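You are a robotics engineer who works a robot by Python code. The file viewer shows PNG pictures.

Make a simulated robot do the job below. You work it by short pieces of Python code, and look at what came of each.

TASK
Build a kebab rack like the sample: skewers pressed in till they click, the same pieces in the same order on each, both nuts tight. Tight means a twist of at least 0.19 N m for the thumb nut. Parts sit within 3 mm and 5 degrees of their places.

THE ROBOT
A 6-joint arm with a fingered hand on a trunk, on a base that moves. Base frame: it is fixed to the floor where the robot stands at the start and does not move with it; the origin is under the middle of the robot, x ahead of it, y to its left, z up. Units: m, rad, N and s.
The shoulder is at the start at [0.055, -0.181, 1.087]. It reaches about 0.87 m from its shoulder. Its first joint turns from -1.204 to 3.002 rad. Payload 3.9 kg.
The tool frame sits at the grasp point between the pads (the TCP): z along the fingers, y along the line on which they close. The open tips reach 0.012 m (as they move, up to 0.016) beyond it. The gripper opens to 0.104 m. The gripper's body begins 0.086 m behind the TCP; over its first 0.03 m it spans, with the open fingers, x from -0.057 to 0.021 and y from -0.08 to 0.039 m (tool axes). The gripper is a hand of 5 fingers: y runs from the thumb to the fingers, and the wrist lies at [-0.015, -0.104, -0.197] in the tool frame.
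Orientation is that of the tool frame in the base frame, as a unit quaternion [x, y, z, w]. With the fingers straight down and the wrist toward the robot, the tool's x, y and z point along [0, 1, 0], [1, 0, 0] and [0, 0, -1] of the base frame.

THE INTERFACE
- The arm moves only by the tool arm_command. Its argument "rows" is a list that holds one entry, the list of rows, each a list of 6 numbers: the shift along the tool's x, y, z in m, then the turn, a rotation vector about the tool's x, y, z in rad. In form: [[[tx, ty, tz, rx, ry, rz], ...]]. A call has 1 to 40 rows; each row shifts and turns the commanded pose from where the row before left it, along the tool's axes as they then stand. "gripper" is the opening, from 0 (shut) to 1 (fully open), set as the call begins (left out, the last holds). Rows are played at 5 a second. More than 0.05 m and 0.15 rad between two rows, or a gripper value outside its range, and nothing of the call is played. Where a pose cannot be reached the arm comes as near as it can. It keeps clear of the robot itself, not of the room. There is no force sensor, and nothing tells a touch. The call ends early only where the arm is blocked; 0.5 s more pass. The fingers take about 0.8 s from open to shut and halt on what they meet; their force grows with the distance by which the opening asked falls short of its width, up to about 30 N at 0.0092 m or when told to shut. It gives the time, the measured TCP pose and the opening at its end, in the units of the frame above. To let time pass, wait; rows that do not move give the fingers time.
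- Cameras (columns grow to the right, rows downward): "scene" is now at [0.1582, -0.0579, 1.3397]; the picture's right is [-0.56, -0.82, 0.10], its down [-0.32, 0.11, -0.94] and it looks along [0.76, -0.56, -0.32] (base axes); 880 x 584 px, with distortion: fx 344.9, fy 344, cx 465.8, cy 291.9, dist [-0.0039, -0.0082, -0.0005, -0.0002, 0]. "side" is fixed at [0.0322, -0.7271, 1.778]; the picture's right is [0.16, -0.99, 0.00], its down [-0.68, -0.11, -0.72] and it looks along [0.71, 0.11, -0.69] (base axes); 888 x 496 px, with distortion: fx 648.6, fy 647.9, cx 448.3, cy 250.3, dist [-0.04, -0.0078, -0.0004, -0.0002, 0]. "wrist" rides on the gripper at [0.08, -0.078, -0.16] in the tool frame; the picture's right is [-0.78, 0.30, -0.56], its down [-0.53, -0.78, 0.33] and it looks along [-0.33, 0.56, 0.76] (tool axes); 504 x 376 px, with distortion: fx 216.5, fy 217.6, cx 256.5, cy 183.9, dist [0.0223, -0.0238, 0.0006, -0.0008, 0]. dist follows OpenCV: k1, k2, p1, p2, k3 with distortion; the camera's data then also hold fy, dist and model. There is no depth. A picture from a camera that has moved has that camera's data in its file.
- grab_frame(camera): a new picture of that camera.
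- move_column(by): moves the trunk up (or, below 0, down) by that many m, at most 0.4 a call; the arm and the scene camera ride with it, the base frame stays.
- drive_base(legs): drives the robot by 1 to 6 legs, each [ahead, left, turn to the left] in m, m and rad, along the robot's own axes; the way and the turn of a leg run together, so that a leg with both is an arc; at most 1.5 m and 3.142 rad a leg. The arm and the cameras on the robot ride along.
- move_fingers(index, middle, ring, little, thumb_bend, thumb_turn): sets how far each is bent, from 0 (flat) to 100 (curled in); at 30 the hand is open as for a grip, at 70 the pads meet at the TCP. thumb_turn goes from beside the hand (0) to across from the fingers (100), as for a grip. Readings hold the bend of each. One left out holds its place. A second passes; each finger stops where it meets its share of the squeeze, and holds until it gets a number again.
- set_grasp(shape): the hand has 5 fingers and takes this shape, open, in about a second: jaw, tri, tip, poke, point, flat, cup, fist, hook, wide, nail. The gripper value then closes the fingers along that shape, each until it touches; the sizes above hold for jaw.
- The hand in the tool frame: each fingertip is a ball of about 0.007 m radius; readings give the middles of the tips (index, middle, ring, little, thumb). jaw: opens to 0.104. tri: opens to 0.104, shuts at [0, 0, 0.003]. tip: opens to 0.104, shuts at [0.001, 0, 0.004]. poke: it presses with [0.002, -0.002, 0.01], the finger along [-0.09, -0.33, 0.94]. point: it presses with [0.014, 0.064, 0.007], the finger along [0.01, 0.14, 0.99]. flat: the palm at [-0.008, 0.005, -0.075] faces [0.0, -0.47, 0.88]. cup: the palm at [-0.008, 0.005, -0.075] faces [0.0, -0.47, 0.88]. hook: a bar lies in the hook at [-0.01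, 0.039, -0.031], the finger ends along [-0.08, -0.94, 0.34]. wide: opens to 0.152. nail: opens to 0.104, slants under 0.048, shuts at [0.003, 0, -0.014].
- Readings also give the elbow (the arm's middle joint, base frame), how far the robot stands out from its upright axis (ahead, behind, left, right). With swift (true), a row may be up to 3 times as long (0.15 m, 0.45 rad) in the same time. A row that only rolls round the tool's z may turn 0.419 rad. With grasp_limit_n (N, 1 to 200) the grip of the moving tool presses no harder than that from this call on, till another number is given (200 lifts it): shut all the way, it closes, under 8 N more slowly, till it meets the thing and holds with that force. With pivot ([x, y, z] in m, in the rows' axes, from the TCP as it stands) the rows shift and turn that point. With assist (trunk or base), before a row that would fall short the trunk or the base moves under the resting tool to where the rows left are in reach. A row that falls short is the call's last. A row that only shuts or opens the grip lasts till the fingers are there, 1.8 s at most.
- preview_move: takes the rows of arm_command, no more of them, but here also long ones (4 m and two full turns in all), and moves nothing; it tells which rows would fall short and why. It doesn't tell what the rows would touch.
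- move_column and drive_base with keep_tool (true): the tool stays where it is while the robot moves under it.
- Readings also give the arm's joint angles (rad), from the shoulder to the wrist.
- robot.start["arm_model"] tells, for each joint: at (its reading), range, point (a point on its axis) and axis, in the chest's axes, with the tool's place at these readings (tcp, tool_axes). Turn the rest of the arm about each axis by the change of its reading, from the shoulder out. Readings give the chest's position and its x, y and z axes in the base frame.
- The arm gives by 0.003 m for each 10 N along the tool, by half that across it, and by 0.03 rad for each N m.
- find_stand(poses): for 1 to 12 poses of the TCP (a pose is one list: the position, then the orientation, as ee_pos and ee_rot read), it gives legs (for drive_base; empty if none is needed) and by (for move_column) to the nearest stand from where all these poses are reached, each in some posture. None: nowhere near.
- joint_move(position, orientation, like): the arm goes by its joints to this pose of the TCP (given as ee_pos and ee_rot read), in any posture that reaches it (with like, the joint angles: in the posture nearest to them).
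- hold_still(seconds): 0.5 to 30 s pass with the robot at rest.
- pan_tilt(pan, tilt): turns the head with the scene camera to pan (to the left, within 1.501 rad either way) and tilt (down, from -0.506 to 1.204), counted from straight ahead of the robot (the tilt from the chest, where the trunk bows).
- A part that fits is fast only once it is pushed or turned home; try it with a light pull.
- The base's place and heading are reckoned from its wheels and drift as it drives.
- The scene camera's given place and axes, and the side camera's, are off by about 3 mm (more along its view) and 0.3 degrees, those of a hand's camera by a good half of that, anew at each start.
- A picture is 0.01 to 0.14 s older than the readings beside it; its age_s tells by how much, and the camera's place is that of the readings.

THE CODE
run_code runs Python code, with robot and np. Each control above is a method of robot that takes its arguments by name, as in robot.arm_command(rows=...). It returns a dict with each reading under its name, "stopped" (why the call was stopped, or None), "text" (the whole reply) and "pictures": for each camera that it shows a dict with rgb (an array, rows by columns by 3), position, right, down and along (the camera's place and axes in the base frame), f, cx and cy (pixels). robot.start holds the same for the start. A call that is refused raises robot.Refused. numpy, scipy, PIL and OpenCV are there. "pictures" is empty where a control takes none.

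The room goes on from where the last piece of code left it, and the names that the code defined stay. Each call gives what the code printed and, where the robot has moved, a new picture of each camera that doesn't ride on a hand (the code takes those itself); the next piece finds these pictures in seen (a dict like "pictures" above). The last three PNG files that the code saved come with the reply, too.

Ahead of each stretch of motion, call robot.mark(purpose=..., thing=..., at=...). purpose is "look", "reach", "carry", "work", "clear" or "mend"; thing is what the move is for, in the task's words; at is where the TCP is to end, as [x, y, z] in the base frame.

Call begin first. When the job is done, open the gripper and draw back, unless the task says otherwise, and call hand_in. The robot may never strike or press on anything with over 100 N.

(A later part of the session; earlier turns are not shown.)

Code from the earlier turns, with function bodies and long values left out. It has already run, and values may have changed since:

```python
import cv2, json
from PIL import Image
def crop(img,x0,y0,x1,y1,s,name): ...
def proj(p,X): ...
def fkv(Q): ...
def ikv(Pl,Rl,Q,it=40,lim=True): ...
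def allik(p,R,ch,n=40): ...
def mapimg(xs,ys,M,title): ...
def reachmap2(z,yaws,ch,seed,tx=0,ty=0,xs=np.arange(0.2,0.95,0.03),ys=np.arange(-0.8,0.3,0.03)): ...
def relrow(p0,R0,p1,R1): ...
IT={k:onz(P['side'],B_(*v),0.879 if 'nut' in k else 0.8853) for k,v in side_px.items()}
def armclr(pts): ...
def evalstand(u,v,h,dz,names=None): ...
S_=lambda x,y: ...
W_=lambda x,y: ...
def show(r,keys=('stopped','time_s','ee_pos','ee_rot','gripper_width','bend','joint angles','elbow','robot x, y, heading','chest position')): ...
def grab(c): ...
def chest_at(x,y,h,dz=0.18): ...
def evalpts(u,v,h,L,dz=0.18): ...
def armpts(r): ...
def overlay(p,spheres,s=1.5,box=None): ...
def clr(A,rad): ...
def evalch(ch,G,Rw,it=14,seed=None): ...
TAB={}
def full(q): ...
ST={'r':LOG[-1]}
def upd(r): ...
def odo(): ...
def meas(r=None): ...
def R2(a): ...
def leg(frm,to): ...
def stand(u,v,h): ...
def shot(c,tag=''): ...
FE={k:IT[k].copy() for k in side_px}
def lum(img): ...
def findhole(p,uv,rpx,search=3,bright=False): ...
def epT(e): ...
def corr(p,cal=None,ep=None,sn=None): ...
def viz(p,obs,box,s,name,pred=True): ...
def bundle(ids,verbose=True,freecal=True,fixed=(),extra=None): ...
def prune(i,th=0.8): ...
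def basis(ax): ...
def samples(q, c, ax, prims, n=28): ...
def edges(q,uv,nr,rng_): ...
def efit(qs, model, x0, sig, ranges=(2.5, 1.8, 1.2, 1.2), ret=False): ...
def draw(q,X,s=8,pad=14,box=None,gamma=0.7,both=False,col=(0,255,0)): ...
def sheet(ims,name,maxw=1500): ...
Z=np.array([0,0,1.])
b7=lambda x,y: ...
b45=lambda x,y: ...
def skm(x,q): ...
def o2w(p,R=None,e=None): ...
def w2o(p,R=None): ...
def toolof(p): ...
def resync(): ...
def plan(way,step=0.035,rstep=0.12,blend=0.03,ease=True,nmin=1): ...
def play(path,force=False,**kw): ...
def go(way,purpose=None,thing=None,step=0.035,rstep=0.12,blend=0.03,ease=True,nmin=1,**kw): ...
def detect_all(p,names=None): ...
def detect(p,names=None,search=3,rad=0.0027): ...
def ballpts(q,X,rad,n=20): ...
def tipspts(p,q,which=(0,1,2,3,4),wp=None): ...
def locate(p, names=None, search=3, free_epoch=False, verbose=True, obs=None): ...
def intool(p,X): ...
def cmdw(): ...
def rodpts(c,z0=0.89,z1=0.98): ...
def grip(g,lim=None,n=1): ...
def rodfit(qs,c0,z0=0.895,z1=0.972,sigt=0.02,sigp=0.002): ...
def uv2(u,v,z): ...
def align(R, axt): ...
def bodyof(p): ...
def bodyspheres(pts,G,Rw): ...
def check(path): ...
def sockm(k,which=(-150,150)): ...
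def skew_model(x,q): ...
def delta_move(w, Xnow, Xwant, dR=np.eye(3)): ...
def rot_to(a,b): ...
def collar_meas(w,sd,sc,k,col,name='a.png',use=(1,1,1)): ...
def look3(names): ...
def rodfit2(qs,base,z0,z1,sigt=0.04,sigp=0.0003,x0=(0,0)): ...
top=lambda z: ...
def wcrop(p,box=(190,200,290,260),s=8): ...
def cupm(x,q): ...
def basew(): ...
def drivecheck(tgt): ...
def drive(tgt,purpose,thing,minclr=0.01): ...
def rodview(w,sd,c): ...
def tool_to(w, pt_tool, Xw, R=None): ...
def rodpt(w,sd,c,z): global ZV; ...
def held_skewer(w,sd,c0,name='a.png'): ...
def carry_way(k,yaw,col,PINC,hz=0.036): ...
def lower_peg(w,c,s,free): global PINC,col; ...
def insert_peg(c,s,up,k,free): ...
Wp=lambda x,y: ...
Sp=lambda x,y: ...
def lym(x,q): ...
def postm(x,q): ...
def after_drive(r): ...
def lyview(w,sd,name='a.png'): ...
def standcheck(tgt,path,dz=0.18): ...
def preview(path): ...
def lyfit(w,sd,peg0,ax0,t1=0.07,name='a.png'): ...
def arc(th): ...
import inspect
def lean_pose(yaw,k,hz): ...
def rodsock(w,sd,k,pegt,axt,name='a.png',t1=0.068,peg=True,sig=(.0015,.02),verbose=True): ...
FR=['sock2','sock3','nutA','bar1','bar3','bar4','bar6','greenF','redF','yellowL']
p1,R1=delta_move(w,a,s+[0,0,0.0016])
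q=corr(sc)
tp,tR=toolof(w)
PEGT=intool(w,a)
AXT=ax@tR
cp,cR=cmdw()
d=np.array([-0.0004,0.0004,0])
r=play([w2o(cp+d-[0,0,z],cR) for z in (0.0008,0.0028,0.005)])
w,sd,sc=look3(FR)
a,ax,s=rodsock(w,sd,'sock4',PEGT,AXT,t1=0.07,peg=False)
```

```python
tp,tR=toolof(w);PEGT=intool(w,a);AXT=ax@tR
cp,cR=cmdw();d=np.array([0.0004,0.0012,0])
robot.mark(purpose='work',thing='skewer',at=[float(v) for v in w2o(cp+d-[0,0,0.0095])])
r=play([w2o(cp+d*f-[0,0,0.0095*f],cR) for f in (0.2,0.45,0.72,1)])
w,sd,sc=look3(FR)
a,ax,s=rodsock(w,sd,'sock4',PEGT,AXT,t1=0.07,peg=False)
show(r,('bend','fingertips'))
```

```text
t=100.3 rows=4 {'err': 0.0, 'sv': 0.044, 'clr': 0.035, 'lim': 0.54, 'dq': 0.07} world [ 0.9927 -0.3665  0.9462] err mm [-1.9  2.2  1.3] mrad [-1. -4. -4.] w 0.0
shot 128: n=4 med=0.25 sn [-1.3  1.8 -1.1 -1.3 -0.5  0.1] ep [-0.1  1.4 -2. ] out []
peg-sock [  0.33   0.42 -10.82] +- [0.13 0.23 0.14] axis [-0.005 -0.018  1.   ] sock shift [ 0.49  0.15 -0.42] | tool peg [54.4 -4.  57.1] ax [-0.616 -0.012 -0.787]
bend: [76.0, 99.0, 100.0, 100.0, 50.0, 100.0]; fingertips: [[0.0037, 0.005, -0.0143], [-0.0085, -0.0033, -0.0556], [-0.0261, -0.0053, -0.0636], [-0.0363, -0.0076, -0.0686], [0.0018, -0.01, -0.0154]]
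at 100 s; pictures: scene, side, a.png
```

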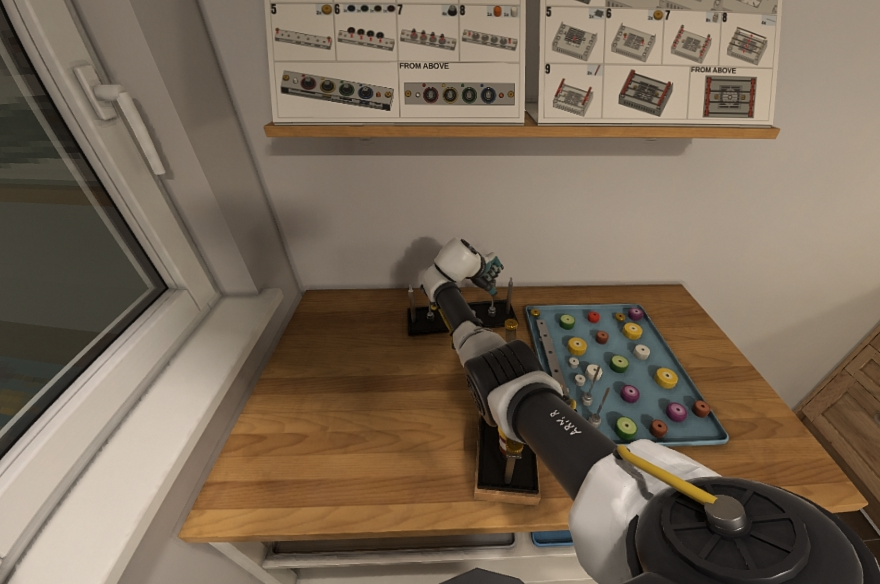

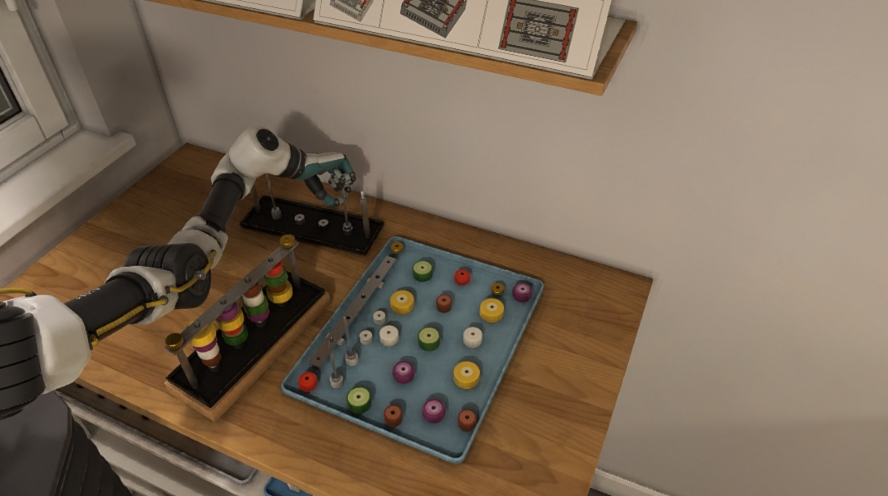

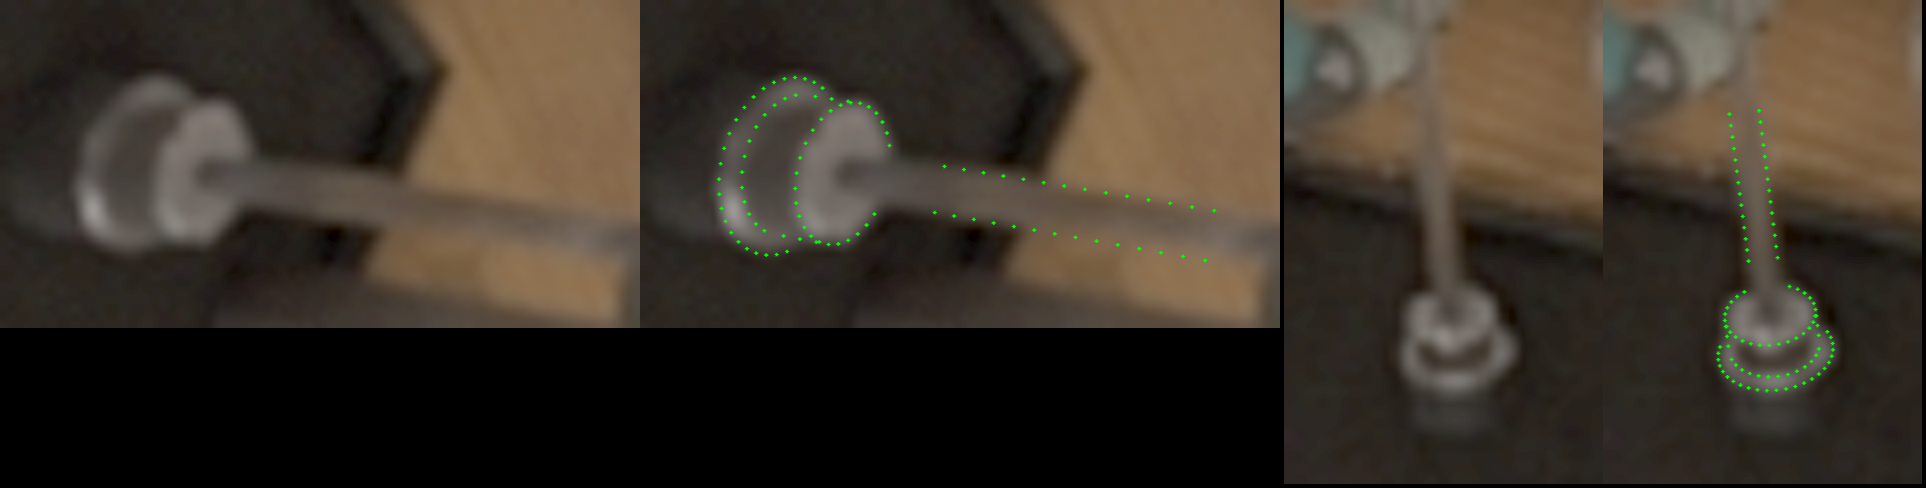

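```python
tp,tR=toolof(w);PEGT=intool(w,a);AXT=ax@tR
cp,cR=cmdw();d=np.array([0.0,0.0006,0])
robot.mark(purpose='work',thing='skewer',at=[float(v) for v in w2o(cp+d-[0,0,0.0085])])
r=play([w2o(cp+d*f-[0,0,0.0085*f],cR) for f in (0.0,0.05,0.25,0.5,0.75,1)],gripper=0,grasp_limit_n=9)
w,sd,sc=look3(FR)
a,ax,s=rodsock(w,sd,'sock4',intool(w,FE['sock4']+[0.0005,0.0002,-0.012]),np.array([0,0,1.])@toolof(w)[1],t1=0.07,peg=False)
show(r,('bend','fingertips'))
Image.fromarray(cv2.resize(w['rgb'][150:300,140:320],None,fx=6,fy=6,interpolation=cv2.INTER_CUBIC)).save('b.png')
```

```text
t=101.9 rows=6 {'err': 0.0, 'sv': 0.042, 'clr': 0.035, 'lim': 0.51, 'dq': 0.06} world [ 0.9924 -0.3675  0.9389] err mm [-2.2  0.6  2.5] mrad [-1. -6. -1.] w 0.0
shot 131: n=3 med=0.29 sn [-1.5  1.5 -2.7 -1.3 -0.5  0.3] ep [-0.1  1.4 -2. ] out ['sock3']
peg-sock [  0.02  -0.52 -11.81] +- [0.14 0.24 0.14] axis [0.01 0.02 1.  ] sock shift [ 0.83  0.27 -0.72] | tool peg [49.7 -3.7 54.5] ax [-0.584 -0.004 -0.812]
bend: [76.0, 100.0, 100.0, 100.0, 50.0, 100.0]; fingertips: [[0.0037, 0.005, -0.0143], [-0.0086, -0.0015, -0.0583], [-0.0252, -0.0037, -0.0645], [-0.0372, -0.0055, -0.0701], [0.0018, -0.01, -0.0154]]
at 102 s; pictures: scene, side, a.png, b.png
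```

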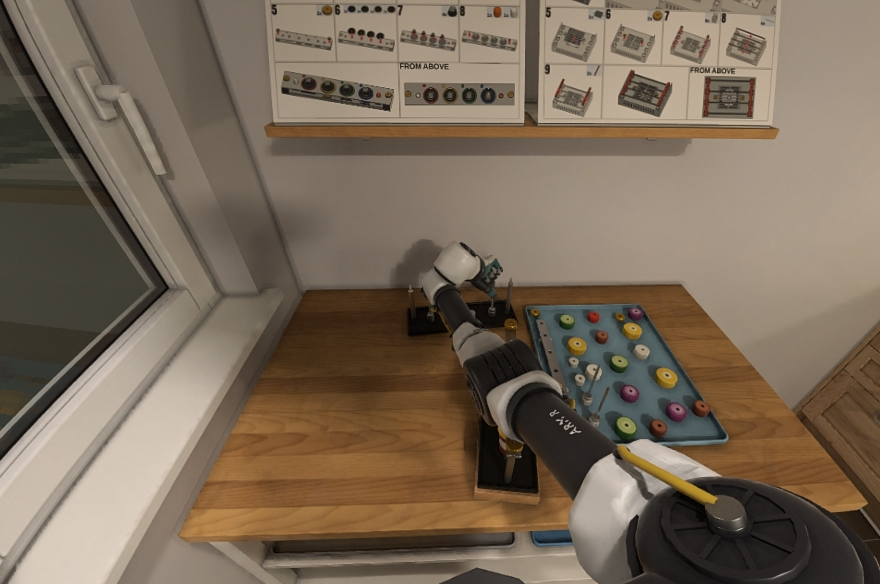

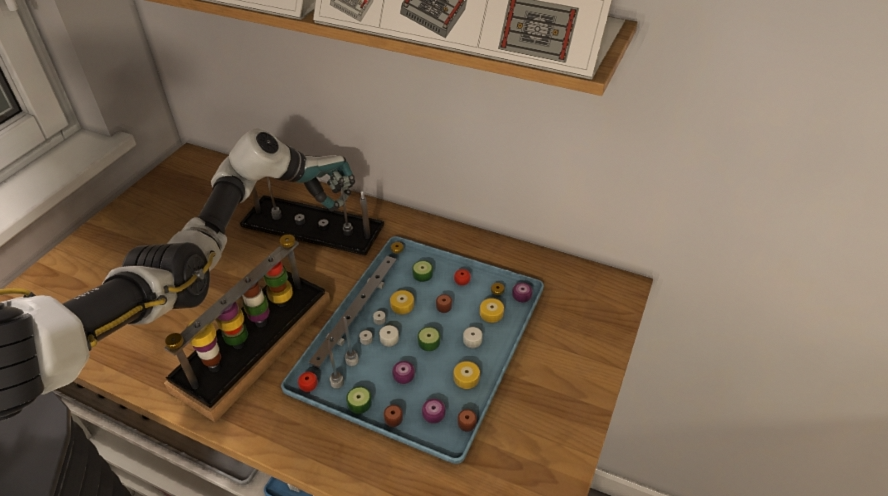

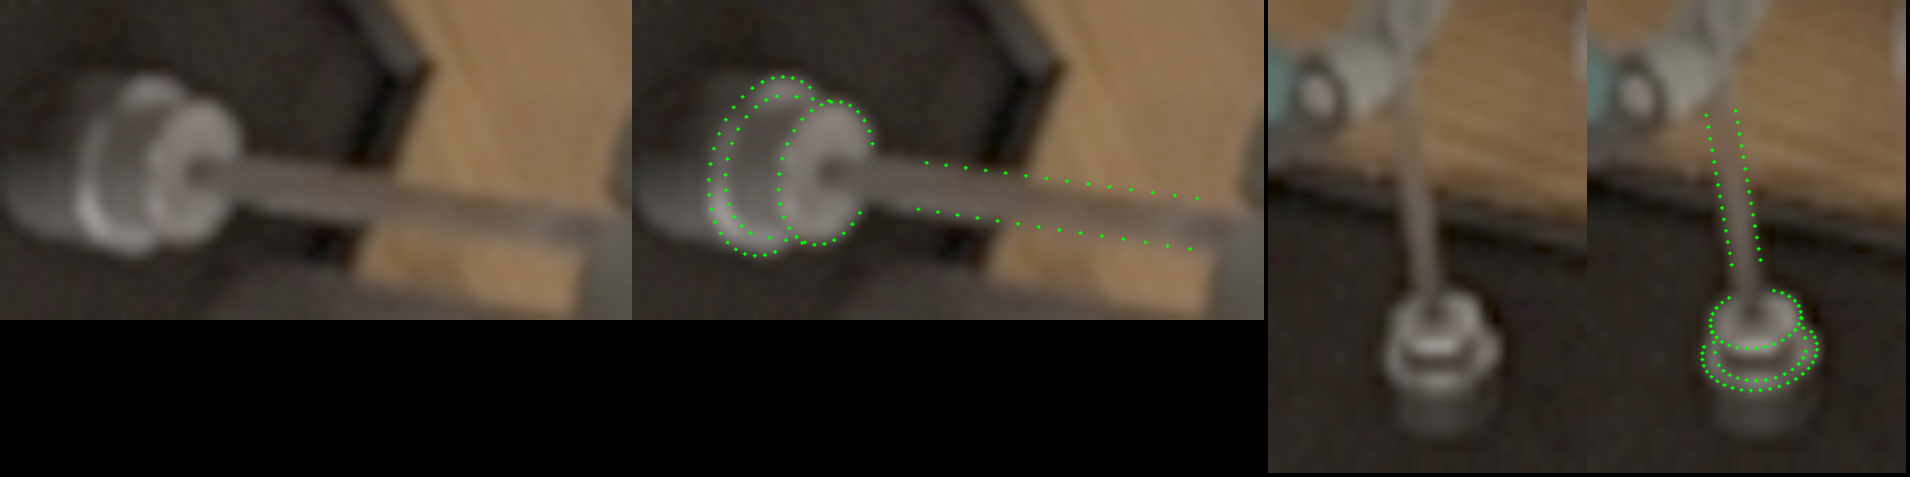

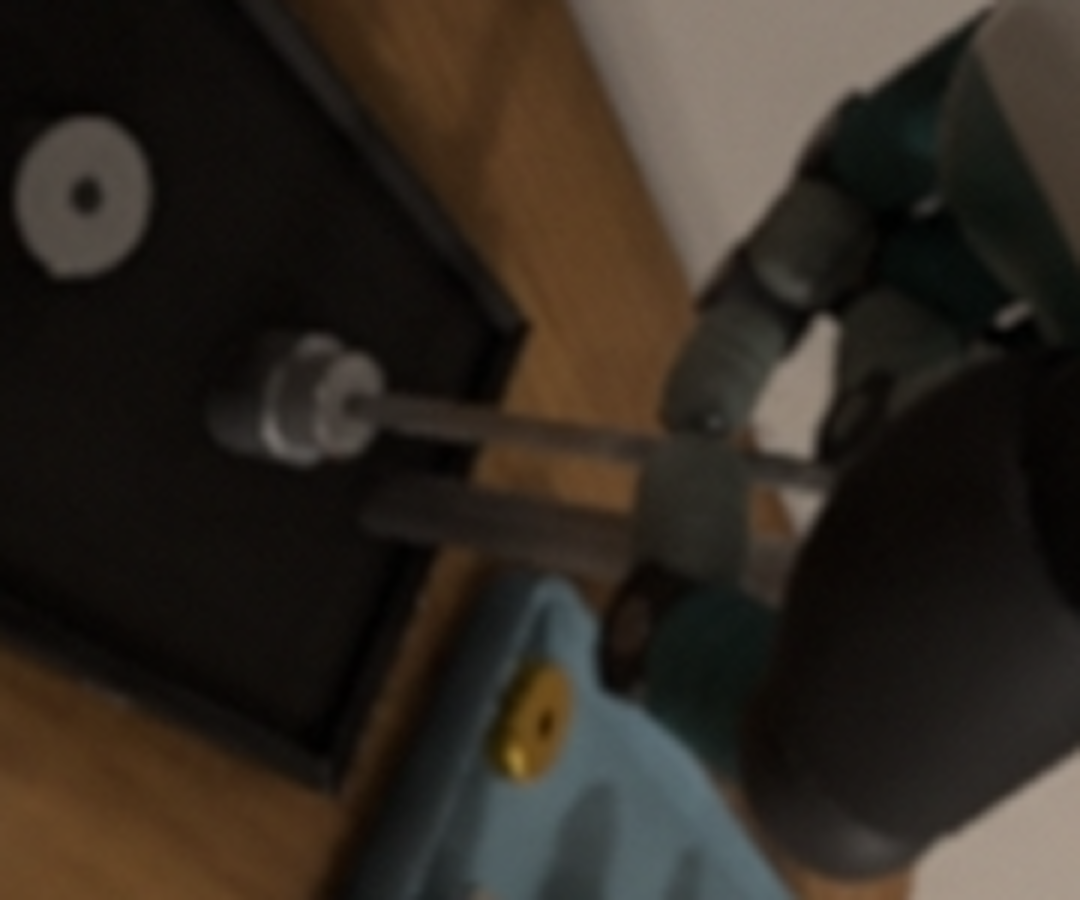

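```python
cp,cR=cmdw()
robot.mark(purpose='work',thing='skewer',at=[float(v) for v in w2o(cp+[0,0,0.008])])
r=play([w2o(cp+[0,0,0.008*f],cR) for f in (0.15,0.4,0.7,1)],gripper=0,grasp_limit_n=5)
w,sd,sc=look3(FR)
a,ax,s=rodsock(w,sd,'sock4',intool(w,FE['sock4']+[0.0005,0.0002,-0.011]),np.array([0,0,1.])@toolof(w)[1],t1=0.07,peg=False)
show(r,('bend','fingertips'))
Image.fromarray(cv2.resize(w['rgb'][150:300,140:320],None,fx=6,fy=6,interpolation=cv2.INTER_CUBIC)).save('b.png')
```

```text
t=103.2 rows=4 {'err': 0.0, 'sv': 0.041, 'clr': 0.037, 'lim': 0.5, 'dq': 0.07} world [ 0.993  -0.3661  0.9439] err mm [-1.6  2.  -0.5] mrad [ 1. -4.  0.] w 0.0
shot 134: n=4 med=0.29 sn [-0.7  1.  -1.3 -0.9 -0.5  0.1] ep [-0.1  1.4 -2. ] out ['redF']
peg-sock [  0.18  -0.42 -11.89] +- [0.14 0.24 0.15] axis [-0.005  0.015  1.   ] sock shift [ 0.58  0.14 -0.57] | tool peg [51.7 -3.7 58.4] ax [-0.588 -0.02  -0.808]
bend: [76.0, 100.0, 100.0, 100.0, 50.0, 100.0]; fingertips: [[0.0049, 0.0043, -0.0126], [-0.0086, -0.0015, -0.0583], [-0.0247, -0.004, -0.0643], [-0.0372, -0.0055, -0.0701], [0.0041, -0.01, -0.0141]]
at 103 s; pictures: scene, side, a.png, b.png
```

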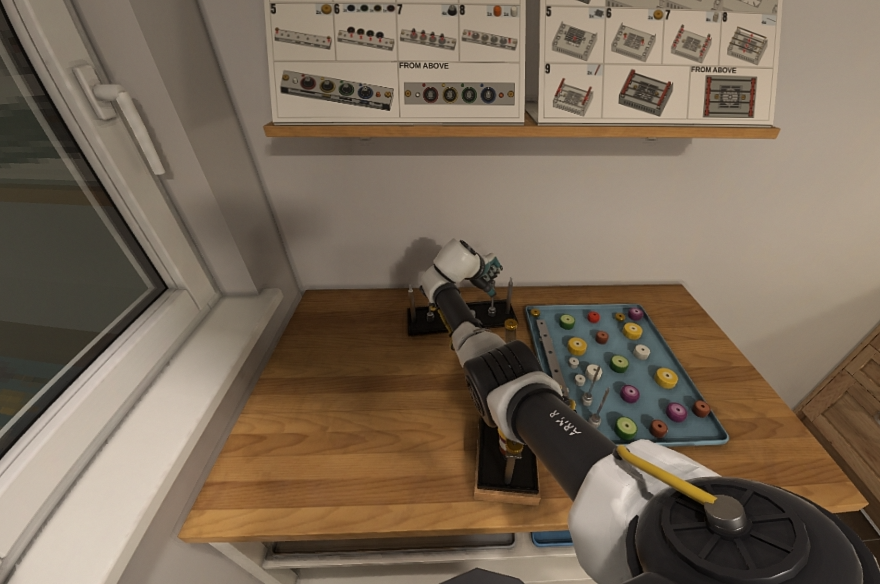

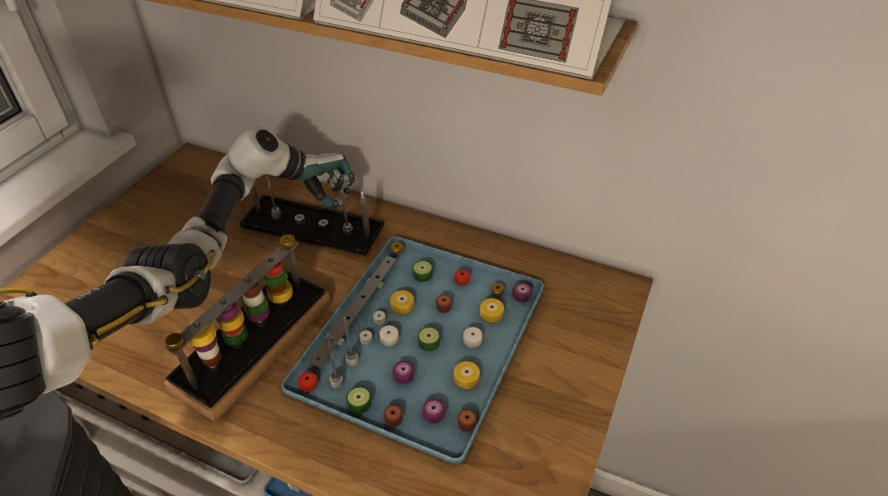

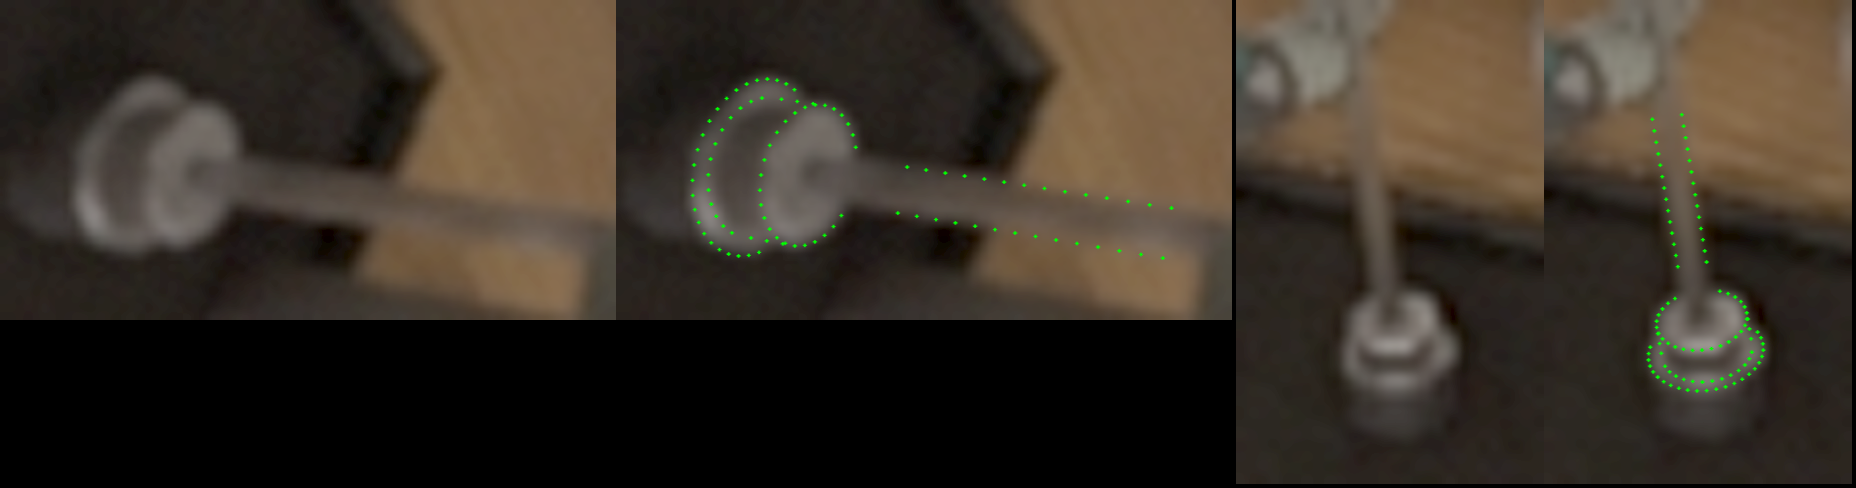

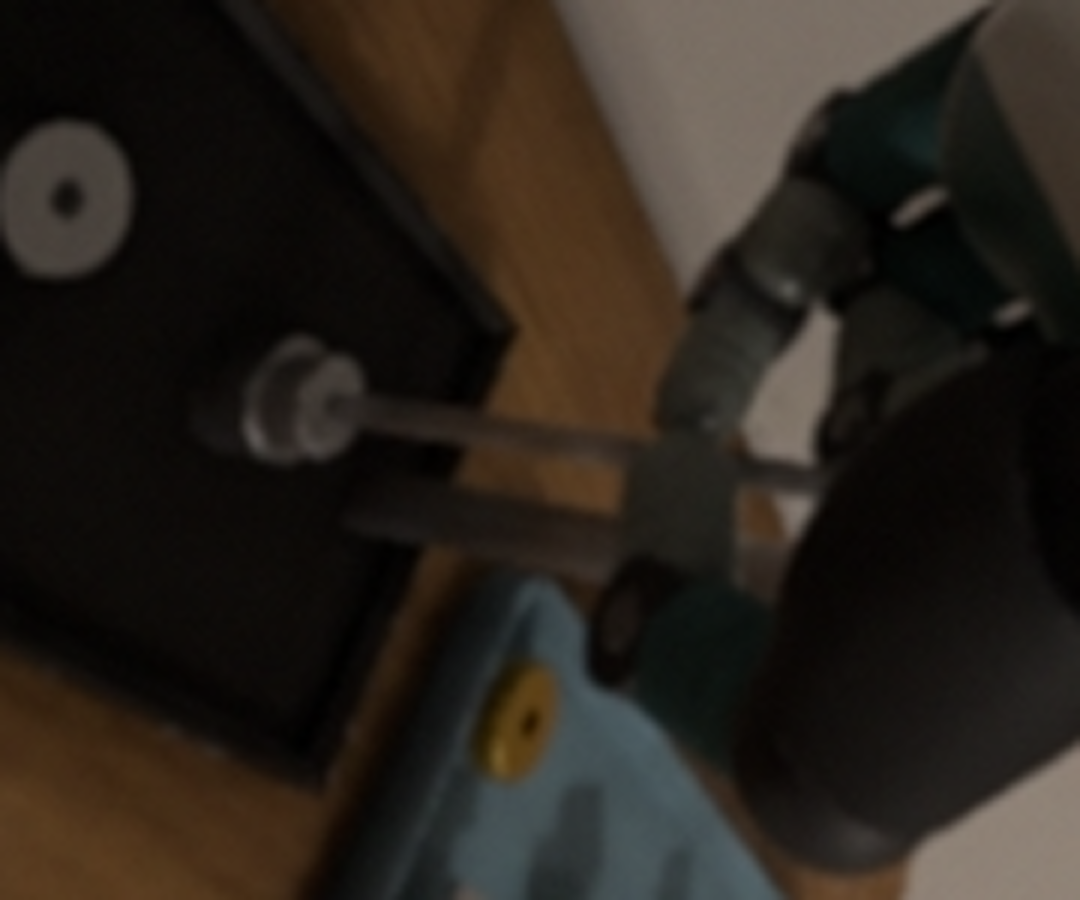

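```python
def avg(cam,n=6):
    ps=[robot.grab_frame(camera=cam)['pictures'][cam]['rgb'].astype(np.float32) for i in range(n-1)];p=shot(cam)
    p['rgb1']=p['rgb'];p['rgbf']=(np.sum(ps,0)+p['rgb'])/n;p['rgb']=np.clip(p['rgbf']+0.5,0,255).astype(np.uint8);return p
sdA=avg('side');scA=avg('scene');wA=avg('wrist')
robot.mark(purpose='clear',thing='skewer',at=[float(v) for v in ST['cmd'][0]])
r=grip(0.22)
sdB=avg('side');scB=avg('scene');wB=avg('wrist')
X=np.array([FE['sock4']+[0,0,z] for z in(-0.005,0.1)])
ims=[]
for A_,B_,s_ in((sdA,sdB,12),(scA,scB,14),(wA,wB,5)):
    uv=proj(corr(A_),X);box=(int(uv[:,0].min()-10),int(uv[:,1].min()-10),int(uv[:,0].max()+10),int(uv[:,1].max()+10))
    for q in(A_,B_): ims.append(draw(corr(q),X[:1],s_,box=box,gamma=0.6))
sheet(ims,'b.png',1600)
locate(wB,FR)
a,ax,s=rodsock(wB,sdB,'sock4',intool(wB,FE['sock4']+[0.0005,0.0002,-0.011]),np.array([0,0,1.])@toolof(wB)[1],t1=0.07,peg=False)
print(o2w(meas()[0]),(meas()[0]-ST['cmd'][0])*1e3)
```

```text
t 104.7 w 0.0228 [72.0, 93.0, 96.0, 96.0, 50.0, 100.0] [[0.0038, 0.0193, -0.0129], [-0.0082, -0.0037, -0.047], [-0.0248, -0.0062, -0.056], [-0.0364, -0.0085, -0.0621], [0.0023, -0.0206, -0.0155]]
shot 142: n=3 med=0.24 sn [-2.   0.8 -1.6 -0.8 -0.6  0.5] ep [-0.1  1.4 -2. ] out ['sock3']
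peg-sock [  0.33  -0.54 -12.12] +- [0.15 0.24 0.15] axis [-0.009  0.014  1.   ] sock shift [ 0.79  0.31 -0.78] | tool peg [52.  -3.6 61.3] ax [-0.593 -0.022 -0.805]
[ 0.9927 -0.3646  0.9472] [-1.8525  3.5406  2.778 ]
at 105 s; pictures: scene, side, b.png, a.png
```

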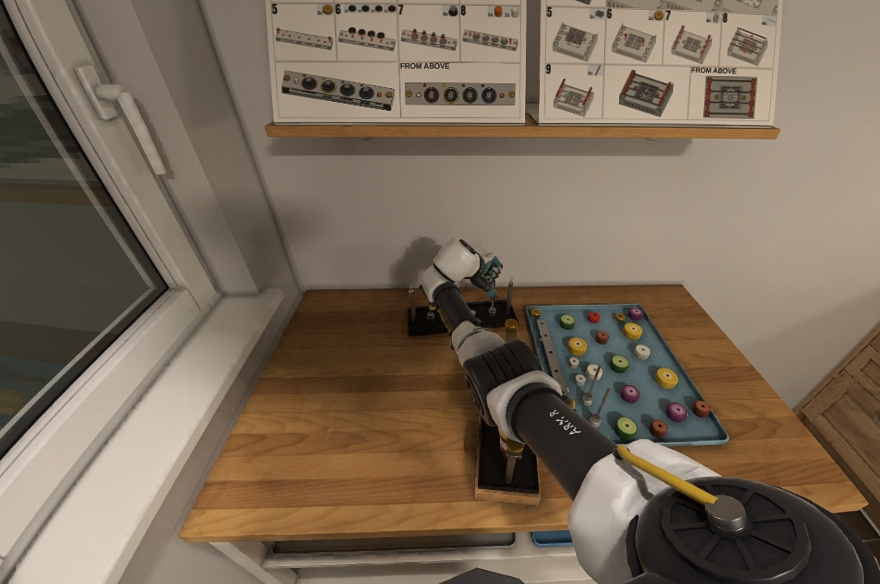

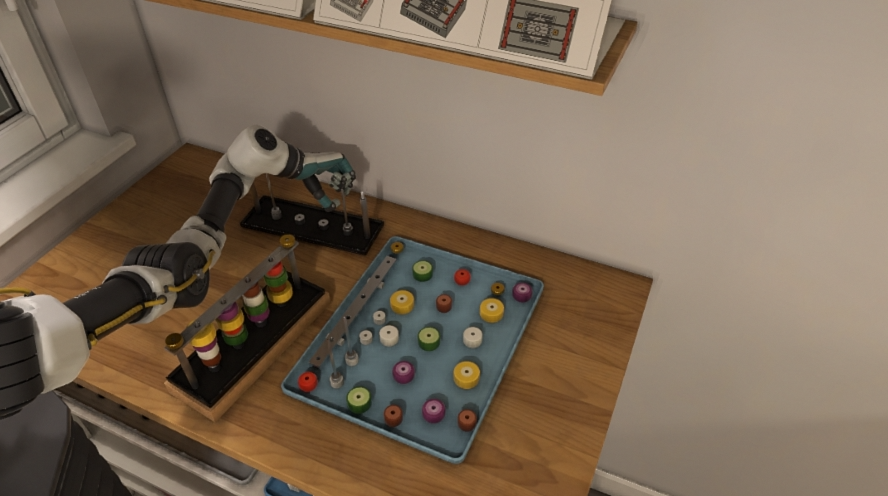

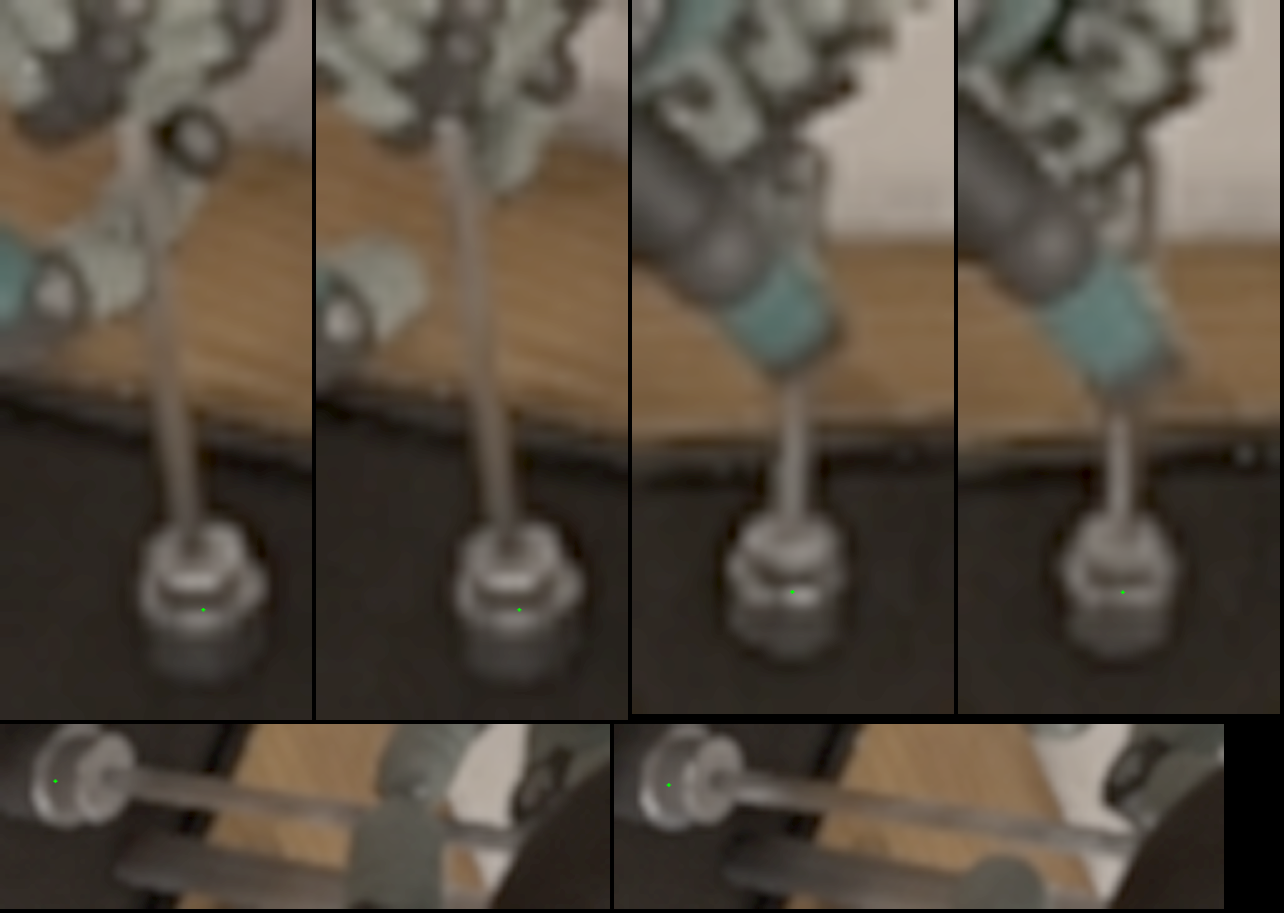

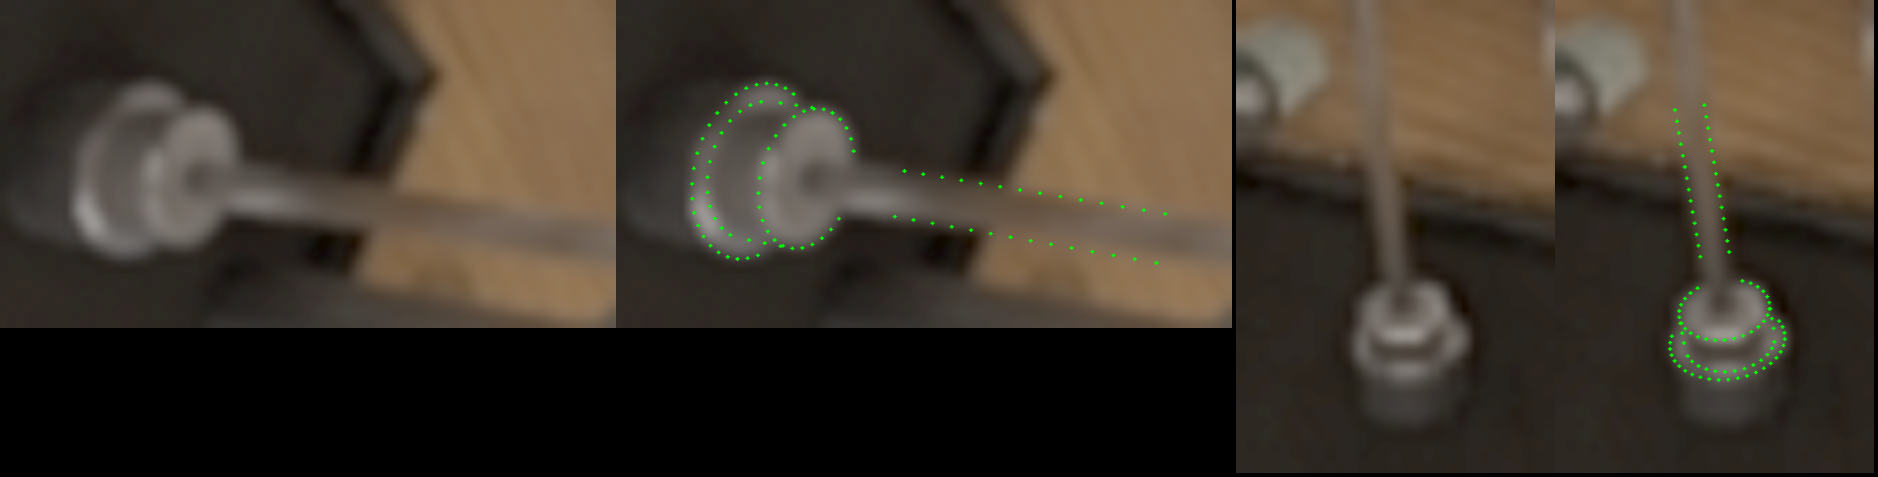

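```python
crop(scB['rgb'],260,0,540,130,5,'a.png')
crop(sdB['rgb'],150,220,560,470,3.6,'b.png')
print(list(TAB.keys()))
k=list(TAB.keys())[0];print(TAB[k])
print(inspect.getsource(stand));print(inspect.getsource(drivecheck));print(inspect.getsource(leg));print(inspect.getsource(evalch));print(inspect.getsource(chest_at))
print(IT)
```

```text
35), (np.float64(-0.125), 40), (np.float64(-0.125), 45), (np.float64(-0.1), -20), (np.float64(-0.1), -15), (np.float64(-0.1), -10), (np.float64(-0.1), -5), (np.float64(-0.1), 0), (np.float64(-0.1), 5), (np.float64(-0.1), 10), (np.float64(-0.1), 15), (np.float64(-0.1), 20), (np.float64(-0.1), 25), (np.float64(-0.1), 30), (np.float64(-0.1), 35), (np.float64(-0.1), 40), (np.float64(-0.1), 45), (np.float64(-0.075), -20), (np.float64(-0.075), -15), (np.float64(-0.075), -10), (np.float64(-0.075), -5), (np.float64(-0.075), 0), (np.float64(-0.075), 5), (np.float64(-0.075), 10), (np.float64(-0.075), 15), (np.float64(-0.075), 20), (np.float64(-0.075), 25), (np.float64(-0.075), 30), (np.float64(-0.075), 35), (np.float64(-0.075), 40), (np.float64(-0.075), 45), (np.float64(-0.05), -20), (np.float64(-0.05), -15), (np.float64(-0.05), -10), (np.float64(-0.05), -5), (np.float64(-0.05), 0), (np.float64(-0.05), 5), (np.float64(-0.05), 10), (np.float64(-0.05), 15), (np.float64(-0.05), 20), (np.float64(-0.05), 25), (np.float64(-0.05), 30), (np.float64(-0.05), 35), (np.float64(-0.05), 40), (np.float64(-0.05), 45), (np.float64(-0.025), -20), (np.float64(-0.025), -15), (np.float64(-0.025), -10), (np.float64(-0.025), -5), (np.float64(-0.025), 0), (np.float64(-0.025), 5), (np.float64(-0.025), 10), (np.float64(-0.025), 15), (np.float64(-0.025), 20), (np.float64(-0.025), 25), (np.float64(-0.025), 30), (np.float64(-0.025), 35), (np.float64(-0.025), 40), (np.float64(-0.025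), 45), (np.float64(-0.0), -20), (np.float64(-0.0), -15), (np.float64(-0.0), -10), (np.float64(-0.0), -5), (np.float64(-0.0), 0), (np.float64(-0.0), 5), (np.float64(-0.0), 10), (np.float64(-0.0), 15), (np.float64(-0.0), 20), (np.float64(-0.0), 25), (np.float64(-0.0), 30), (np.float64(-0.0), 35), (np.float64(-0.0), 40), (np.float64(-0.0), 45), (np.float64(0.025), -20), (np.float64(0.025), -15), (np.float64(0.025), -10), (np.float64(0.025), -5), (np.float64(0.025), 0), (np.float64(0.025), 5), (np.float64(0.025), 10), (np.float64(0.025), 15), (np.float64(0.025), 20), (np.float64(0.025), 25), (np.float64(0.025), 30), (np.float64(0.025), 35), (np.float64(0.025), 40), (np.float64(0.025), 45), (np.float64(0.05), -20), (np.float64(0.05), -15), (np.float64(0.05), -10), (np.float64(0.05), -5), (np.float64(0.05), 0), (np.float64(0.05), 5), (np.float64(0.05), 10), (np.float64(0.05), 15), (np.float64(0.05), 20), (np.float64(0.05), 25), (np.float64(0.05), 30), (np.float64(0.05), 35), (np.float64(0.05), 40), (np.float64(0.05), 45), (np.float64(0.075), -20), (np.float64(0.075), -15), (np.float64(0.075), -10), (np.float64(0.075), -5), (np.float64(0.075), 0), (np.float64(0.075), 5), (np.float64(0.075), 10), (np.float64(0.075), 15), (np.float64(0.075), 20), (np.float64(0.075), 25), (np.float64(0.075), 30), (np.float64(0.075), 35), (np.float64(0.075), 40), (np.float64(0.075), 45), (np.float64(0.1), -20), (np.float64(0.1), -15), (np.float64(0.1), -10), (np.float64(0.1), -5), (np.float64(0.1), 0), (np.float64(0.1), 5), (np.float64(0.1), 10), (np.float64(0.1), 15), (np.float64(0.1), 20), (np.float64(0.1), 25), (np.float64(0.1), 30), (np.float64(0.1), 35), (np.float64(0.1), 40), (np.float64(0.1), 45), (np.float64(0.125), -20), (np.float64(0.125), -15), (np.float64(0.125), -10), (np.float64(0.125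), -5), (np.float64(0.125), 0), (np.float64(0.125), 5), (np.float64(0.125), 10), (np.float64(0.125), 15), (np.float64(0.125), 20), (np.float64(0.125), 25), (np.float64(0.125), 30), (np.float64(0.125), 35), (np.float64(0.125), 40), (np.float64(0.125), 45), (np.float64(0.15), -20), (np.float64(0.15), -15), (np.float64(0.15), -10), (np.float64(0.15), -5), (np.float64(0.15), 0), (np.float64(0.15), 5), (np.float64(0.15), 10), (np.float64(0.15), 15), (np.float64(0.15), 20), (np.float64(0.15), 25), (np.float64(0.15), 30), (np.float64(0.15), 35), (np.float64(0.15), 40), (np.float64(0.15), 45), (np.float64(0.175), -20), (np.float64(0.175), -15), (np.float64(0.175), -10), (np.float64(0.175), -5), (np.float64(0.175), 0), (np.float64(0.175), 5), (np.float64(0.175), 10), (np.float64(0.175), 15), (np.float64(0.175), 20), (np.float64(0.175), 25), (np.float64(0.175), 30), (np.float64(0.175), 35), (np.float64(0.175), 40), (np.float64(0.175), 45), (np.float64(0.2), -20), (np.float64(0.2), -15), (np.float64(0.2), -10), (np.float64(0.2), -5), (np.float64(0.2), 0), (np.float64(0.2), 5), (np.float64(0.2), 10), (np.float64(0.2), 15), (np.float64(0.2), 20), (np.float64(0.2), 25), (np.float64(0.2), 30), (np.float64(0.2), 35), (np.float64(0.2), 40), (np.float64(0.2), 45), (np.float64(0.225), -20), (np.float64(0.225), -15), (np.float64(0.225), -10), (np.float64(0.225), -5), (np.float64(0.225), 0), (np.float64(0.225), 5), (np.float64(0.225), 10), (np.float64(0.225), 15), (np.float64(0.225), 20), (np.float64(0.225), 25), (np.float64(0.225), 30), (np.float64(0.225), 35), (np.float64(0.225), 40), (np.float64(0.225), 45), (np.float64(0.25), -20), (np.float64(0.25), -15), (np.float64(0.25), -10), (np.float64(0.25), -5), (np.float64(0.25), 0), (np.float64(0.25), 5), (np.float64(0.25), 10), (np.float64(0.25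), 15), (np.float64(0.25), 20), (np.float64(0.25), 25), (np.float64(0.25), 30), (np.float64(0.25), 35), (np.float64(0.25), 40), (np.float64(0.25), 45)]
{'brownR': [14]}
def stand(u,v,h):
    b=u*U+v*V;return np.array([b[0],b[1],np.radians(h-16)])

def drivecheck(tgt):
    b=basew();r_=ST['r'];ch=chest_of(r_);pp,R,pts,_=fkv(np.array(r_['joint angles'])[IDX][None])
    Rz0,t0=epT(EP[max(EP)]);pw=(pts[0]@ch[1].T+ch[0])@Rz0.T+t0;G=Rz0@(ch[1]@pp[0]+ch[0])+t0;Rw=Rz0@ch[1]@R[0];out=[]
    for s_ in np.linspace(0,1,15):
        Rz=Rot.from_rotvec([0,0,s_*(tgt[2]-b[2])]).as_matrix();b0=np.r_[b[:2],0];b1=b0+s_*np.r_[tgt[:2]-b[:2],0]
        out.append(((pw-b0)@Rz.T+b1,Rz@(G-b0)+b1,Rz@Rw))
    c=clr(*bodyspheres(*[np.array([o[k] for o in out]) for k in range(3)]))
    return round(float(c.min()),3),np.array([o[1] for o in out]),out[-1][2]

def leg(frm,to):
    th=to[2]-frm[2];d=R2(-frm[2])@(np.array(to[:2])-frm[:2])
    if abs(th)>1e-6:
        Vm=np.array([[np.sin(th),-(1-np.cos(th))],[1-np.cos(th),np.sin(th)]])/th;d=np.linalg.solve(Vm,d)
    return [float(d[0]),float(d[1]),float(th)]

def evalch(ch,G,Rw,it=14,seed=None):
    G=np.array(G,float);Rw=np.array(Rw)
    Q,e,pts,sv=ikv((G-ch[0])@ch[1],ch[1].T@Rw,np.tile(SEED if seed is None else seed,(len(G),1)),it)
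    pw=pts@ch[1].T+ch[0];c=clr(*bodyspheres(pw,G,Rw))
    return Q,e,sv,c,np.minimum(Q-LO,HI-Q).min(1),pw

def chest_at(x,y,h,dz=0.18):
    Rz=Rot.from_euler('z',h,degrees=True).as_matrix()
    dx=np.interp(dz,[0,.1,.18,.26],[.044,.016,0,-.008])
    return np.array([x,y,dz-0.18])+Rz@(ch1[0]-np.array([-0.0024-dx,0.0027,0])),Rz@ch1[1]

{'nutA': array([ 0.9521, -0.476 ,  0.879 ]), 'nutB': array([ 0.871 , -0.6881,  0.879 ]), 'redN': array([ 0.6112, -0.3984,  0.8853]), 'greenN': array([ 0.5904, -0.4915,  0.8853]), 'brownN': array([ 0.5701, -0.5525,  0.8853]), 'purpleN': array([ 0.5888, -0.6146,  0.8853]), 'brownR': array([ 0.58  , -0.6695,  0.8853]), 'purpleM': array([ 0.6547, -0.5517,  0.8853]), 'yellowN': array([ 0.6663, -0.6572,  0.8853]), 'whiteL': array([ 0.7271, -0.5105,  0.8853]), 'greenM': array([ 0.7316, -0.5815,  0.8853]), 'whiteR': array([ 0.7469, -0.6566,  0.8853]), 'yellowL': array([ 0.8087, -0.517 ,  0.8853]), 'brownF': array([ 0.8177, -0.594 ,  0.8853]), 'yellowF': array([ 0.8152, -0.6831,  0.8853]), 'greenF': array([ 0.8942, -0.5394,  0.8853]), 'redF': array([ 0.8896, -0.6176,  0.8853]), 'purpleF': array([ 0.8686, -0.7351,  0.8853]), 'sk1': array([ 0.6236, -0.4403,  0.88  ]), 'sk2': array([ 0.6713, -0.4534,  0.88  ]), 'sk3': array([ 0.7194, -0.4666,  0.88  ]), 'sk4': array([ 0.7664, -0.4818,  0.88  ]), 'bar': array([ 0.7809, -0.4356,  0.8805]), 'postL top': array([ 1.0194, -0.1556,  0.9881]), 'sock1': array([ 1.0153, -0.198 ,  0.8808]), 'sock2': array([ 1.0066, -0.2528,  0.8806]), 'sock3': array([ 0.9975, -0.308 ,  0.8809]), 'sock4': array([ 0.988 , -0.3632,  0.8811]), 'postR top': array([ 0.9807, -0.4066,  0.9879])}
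at 105 s; pictures: a.png, b.png
```

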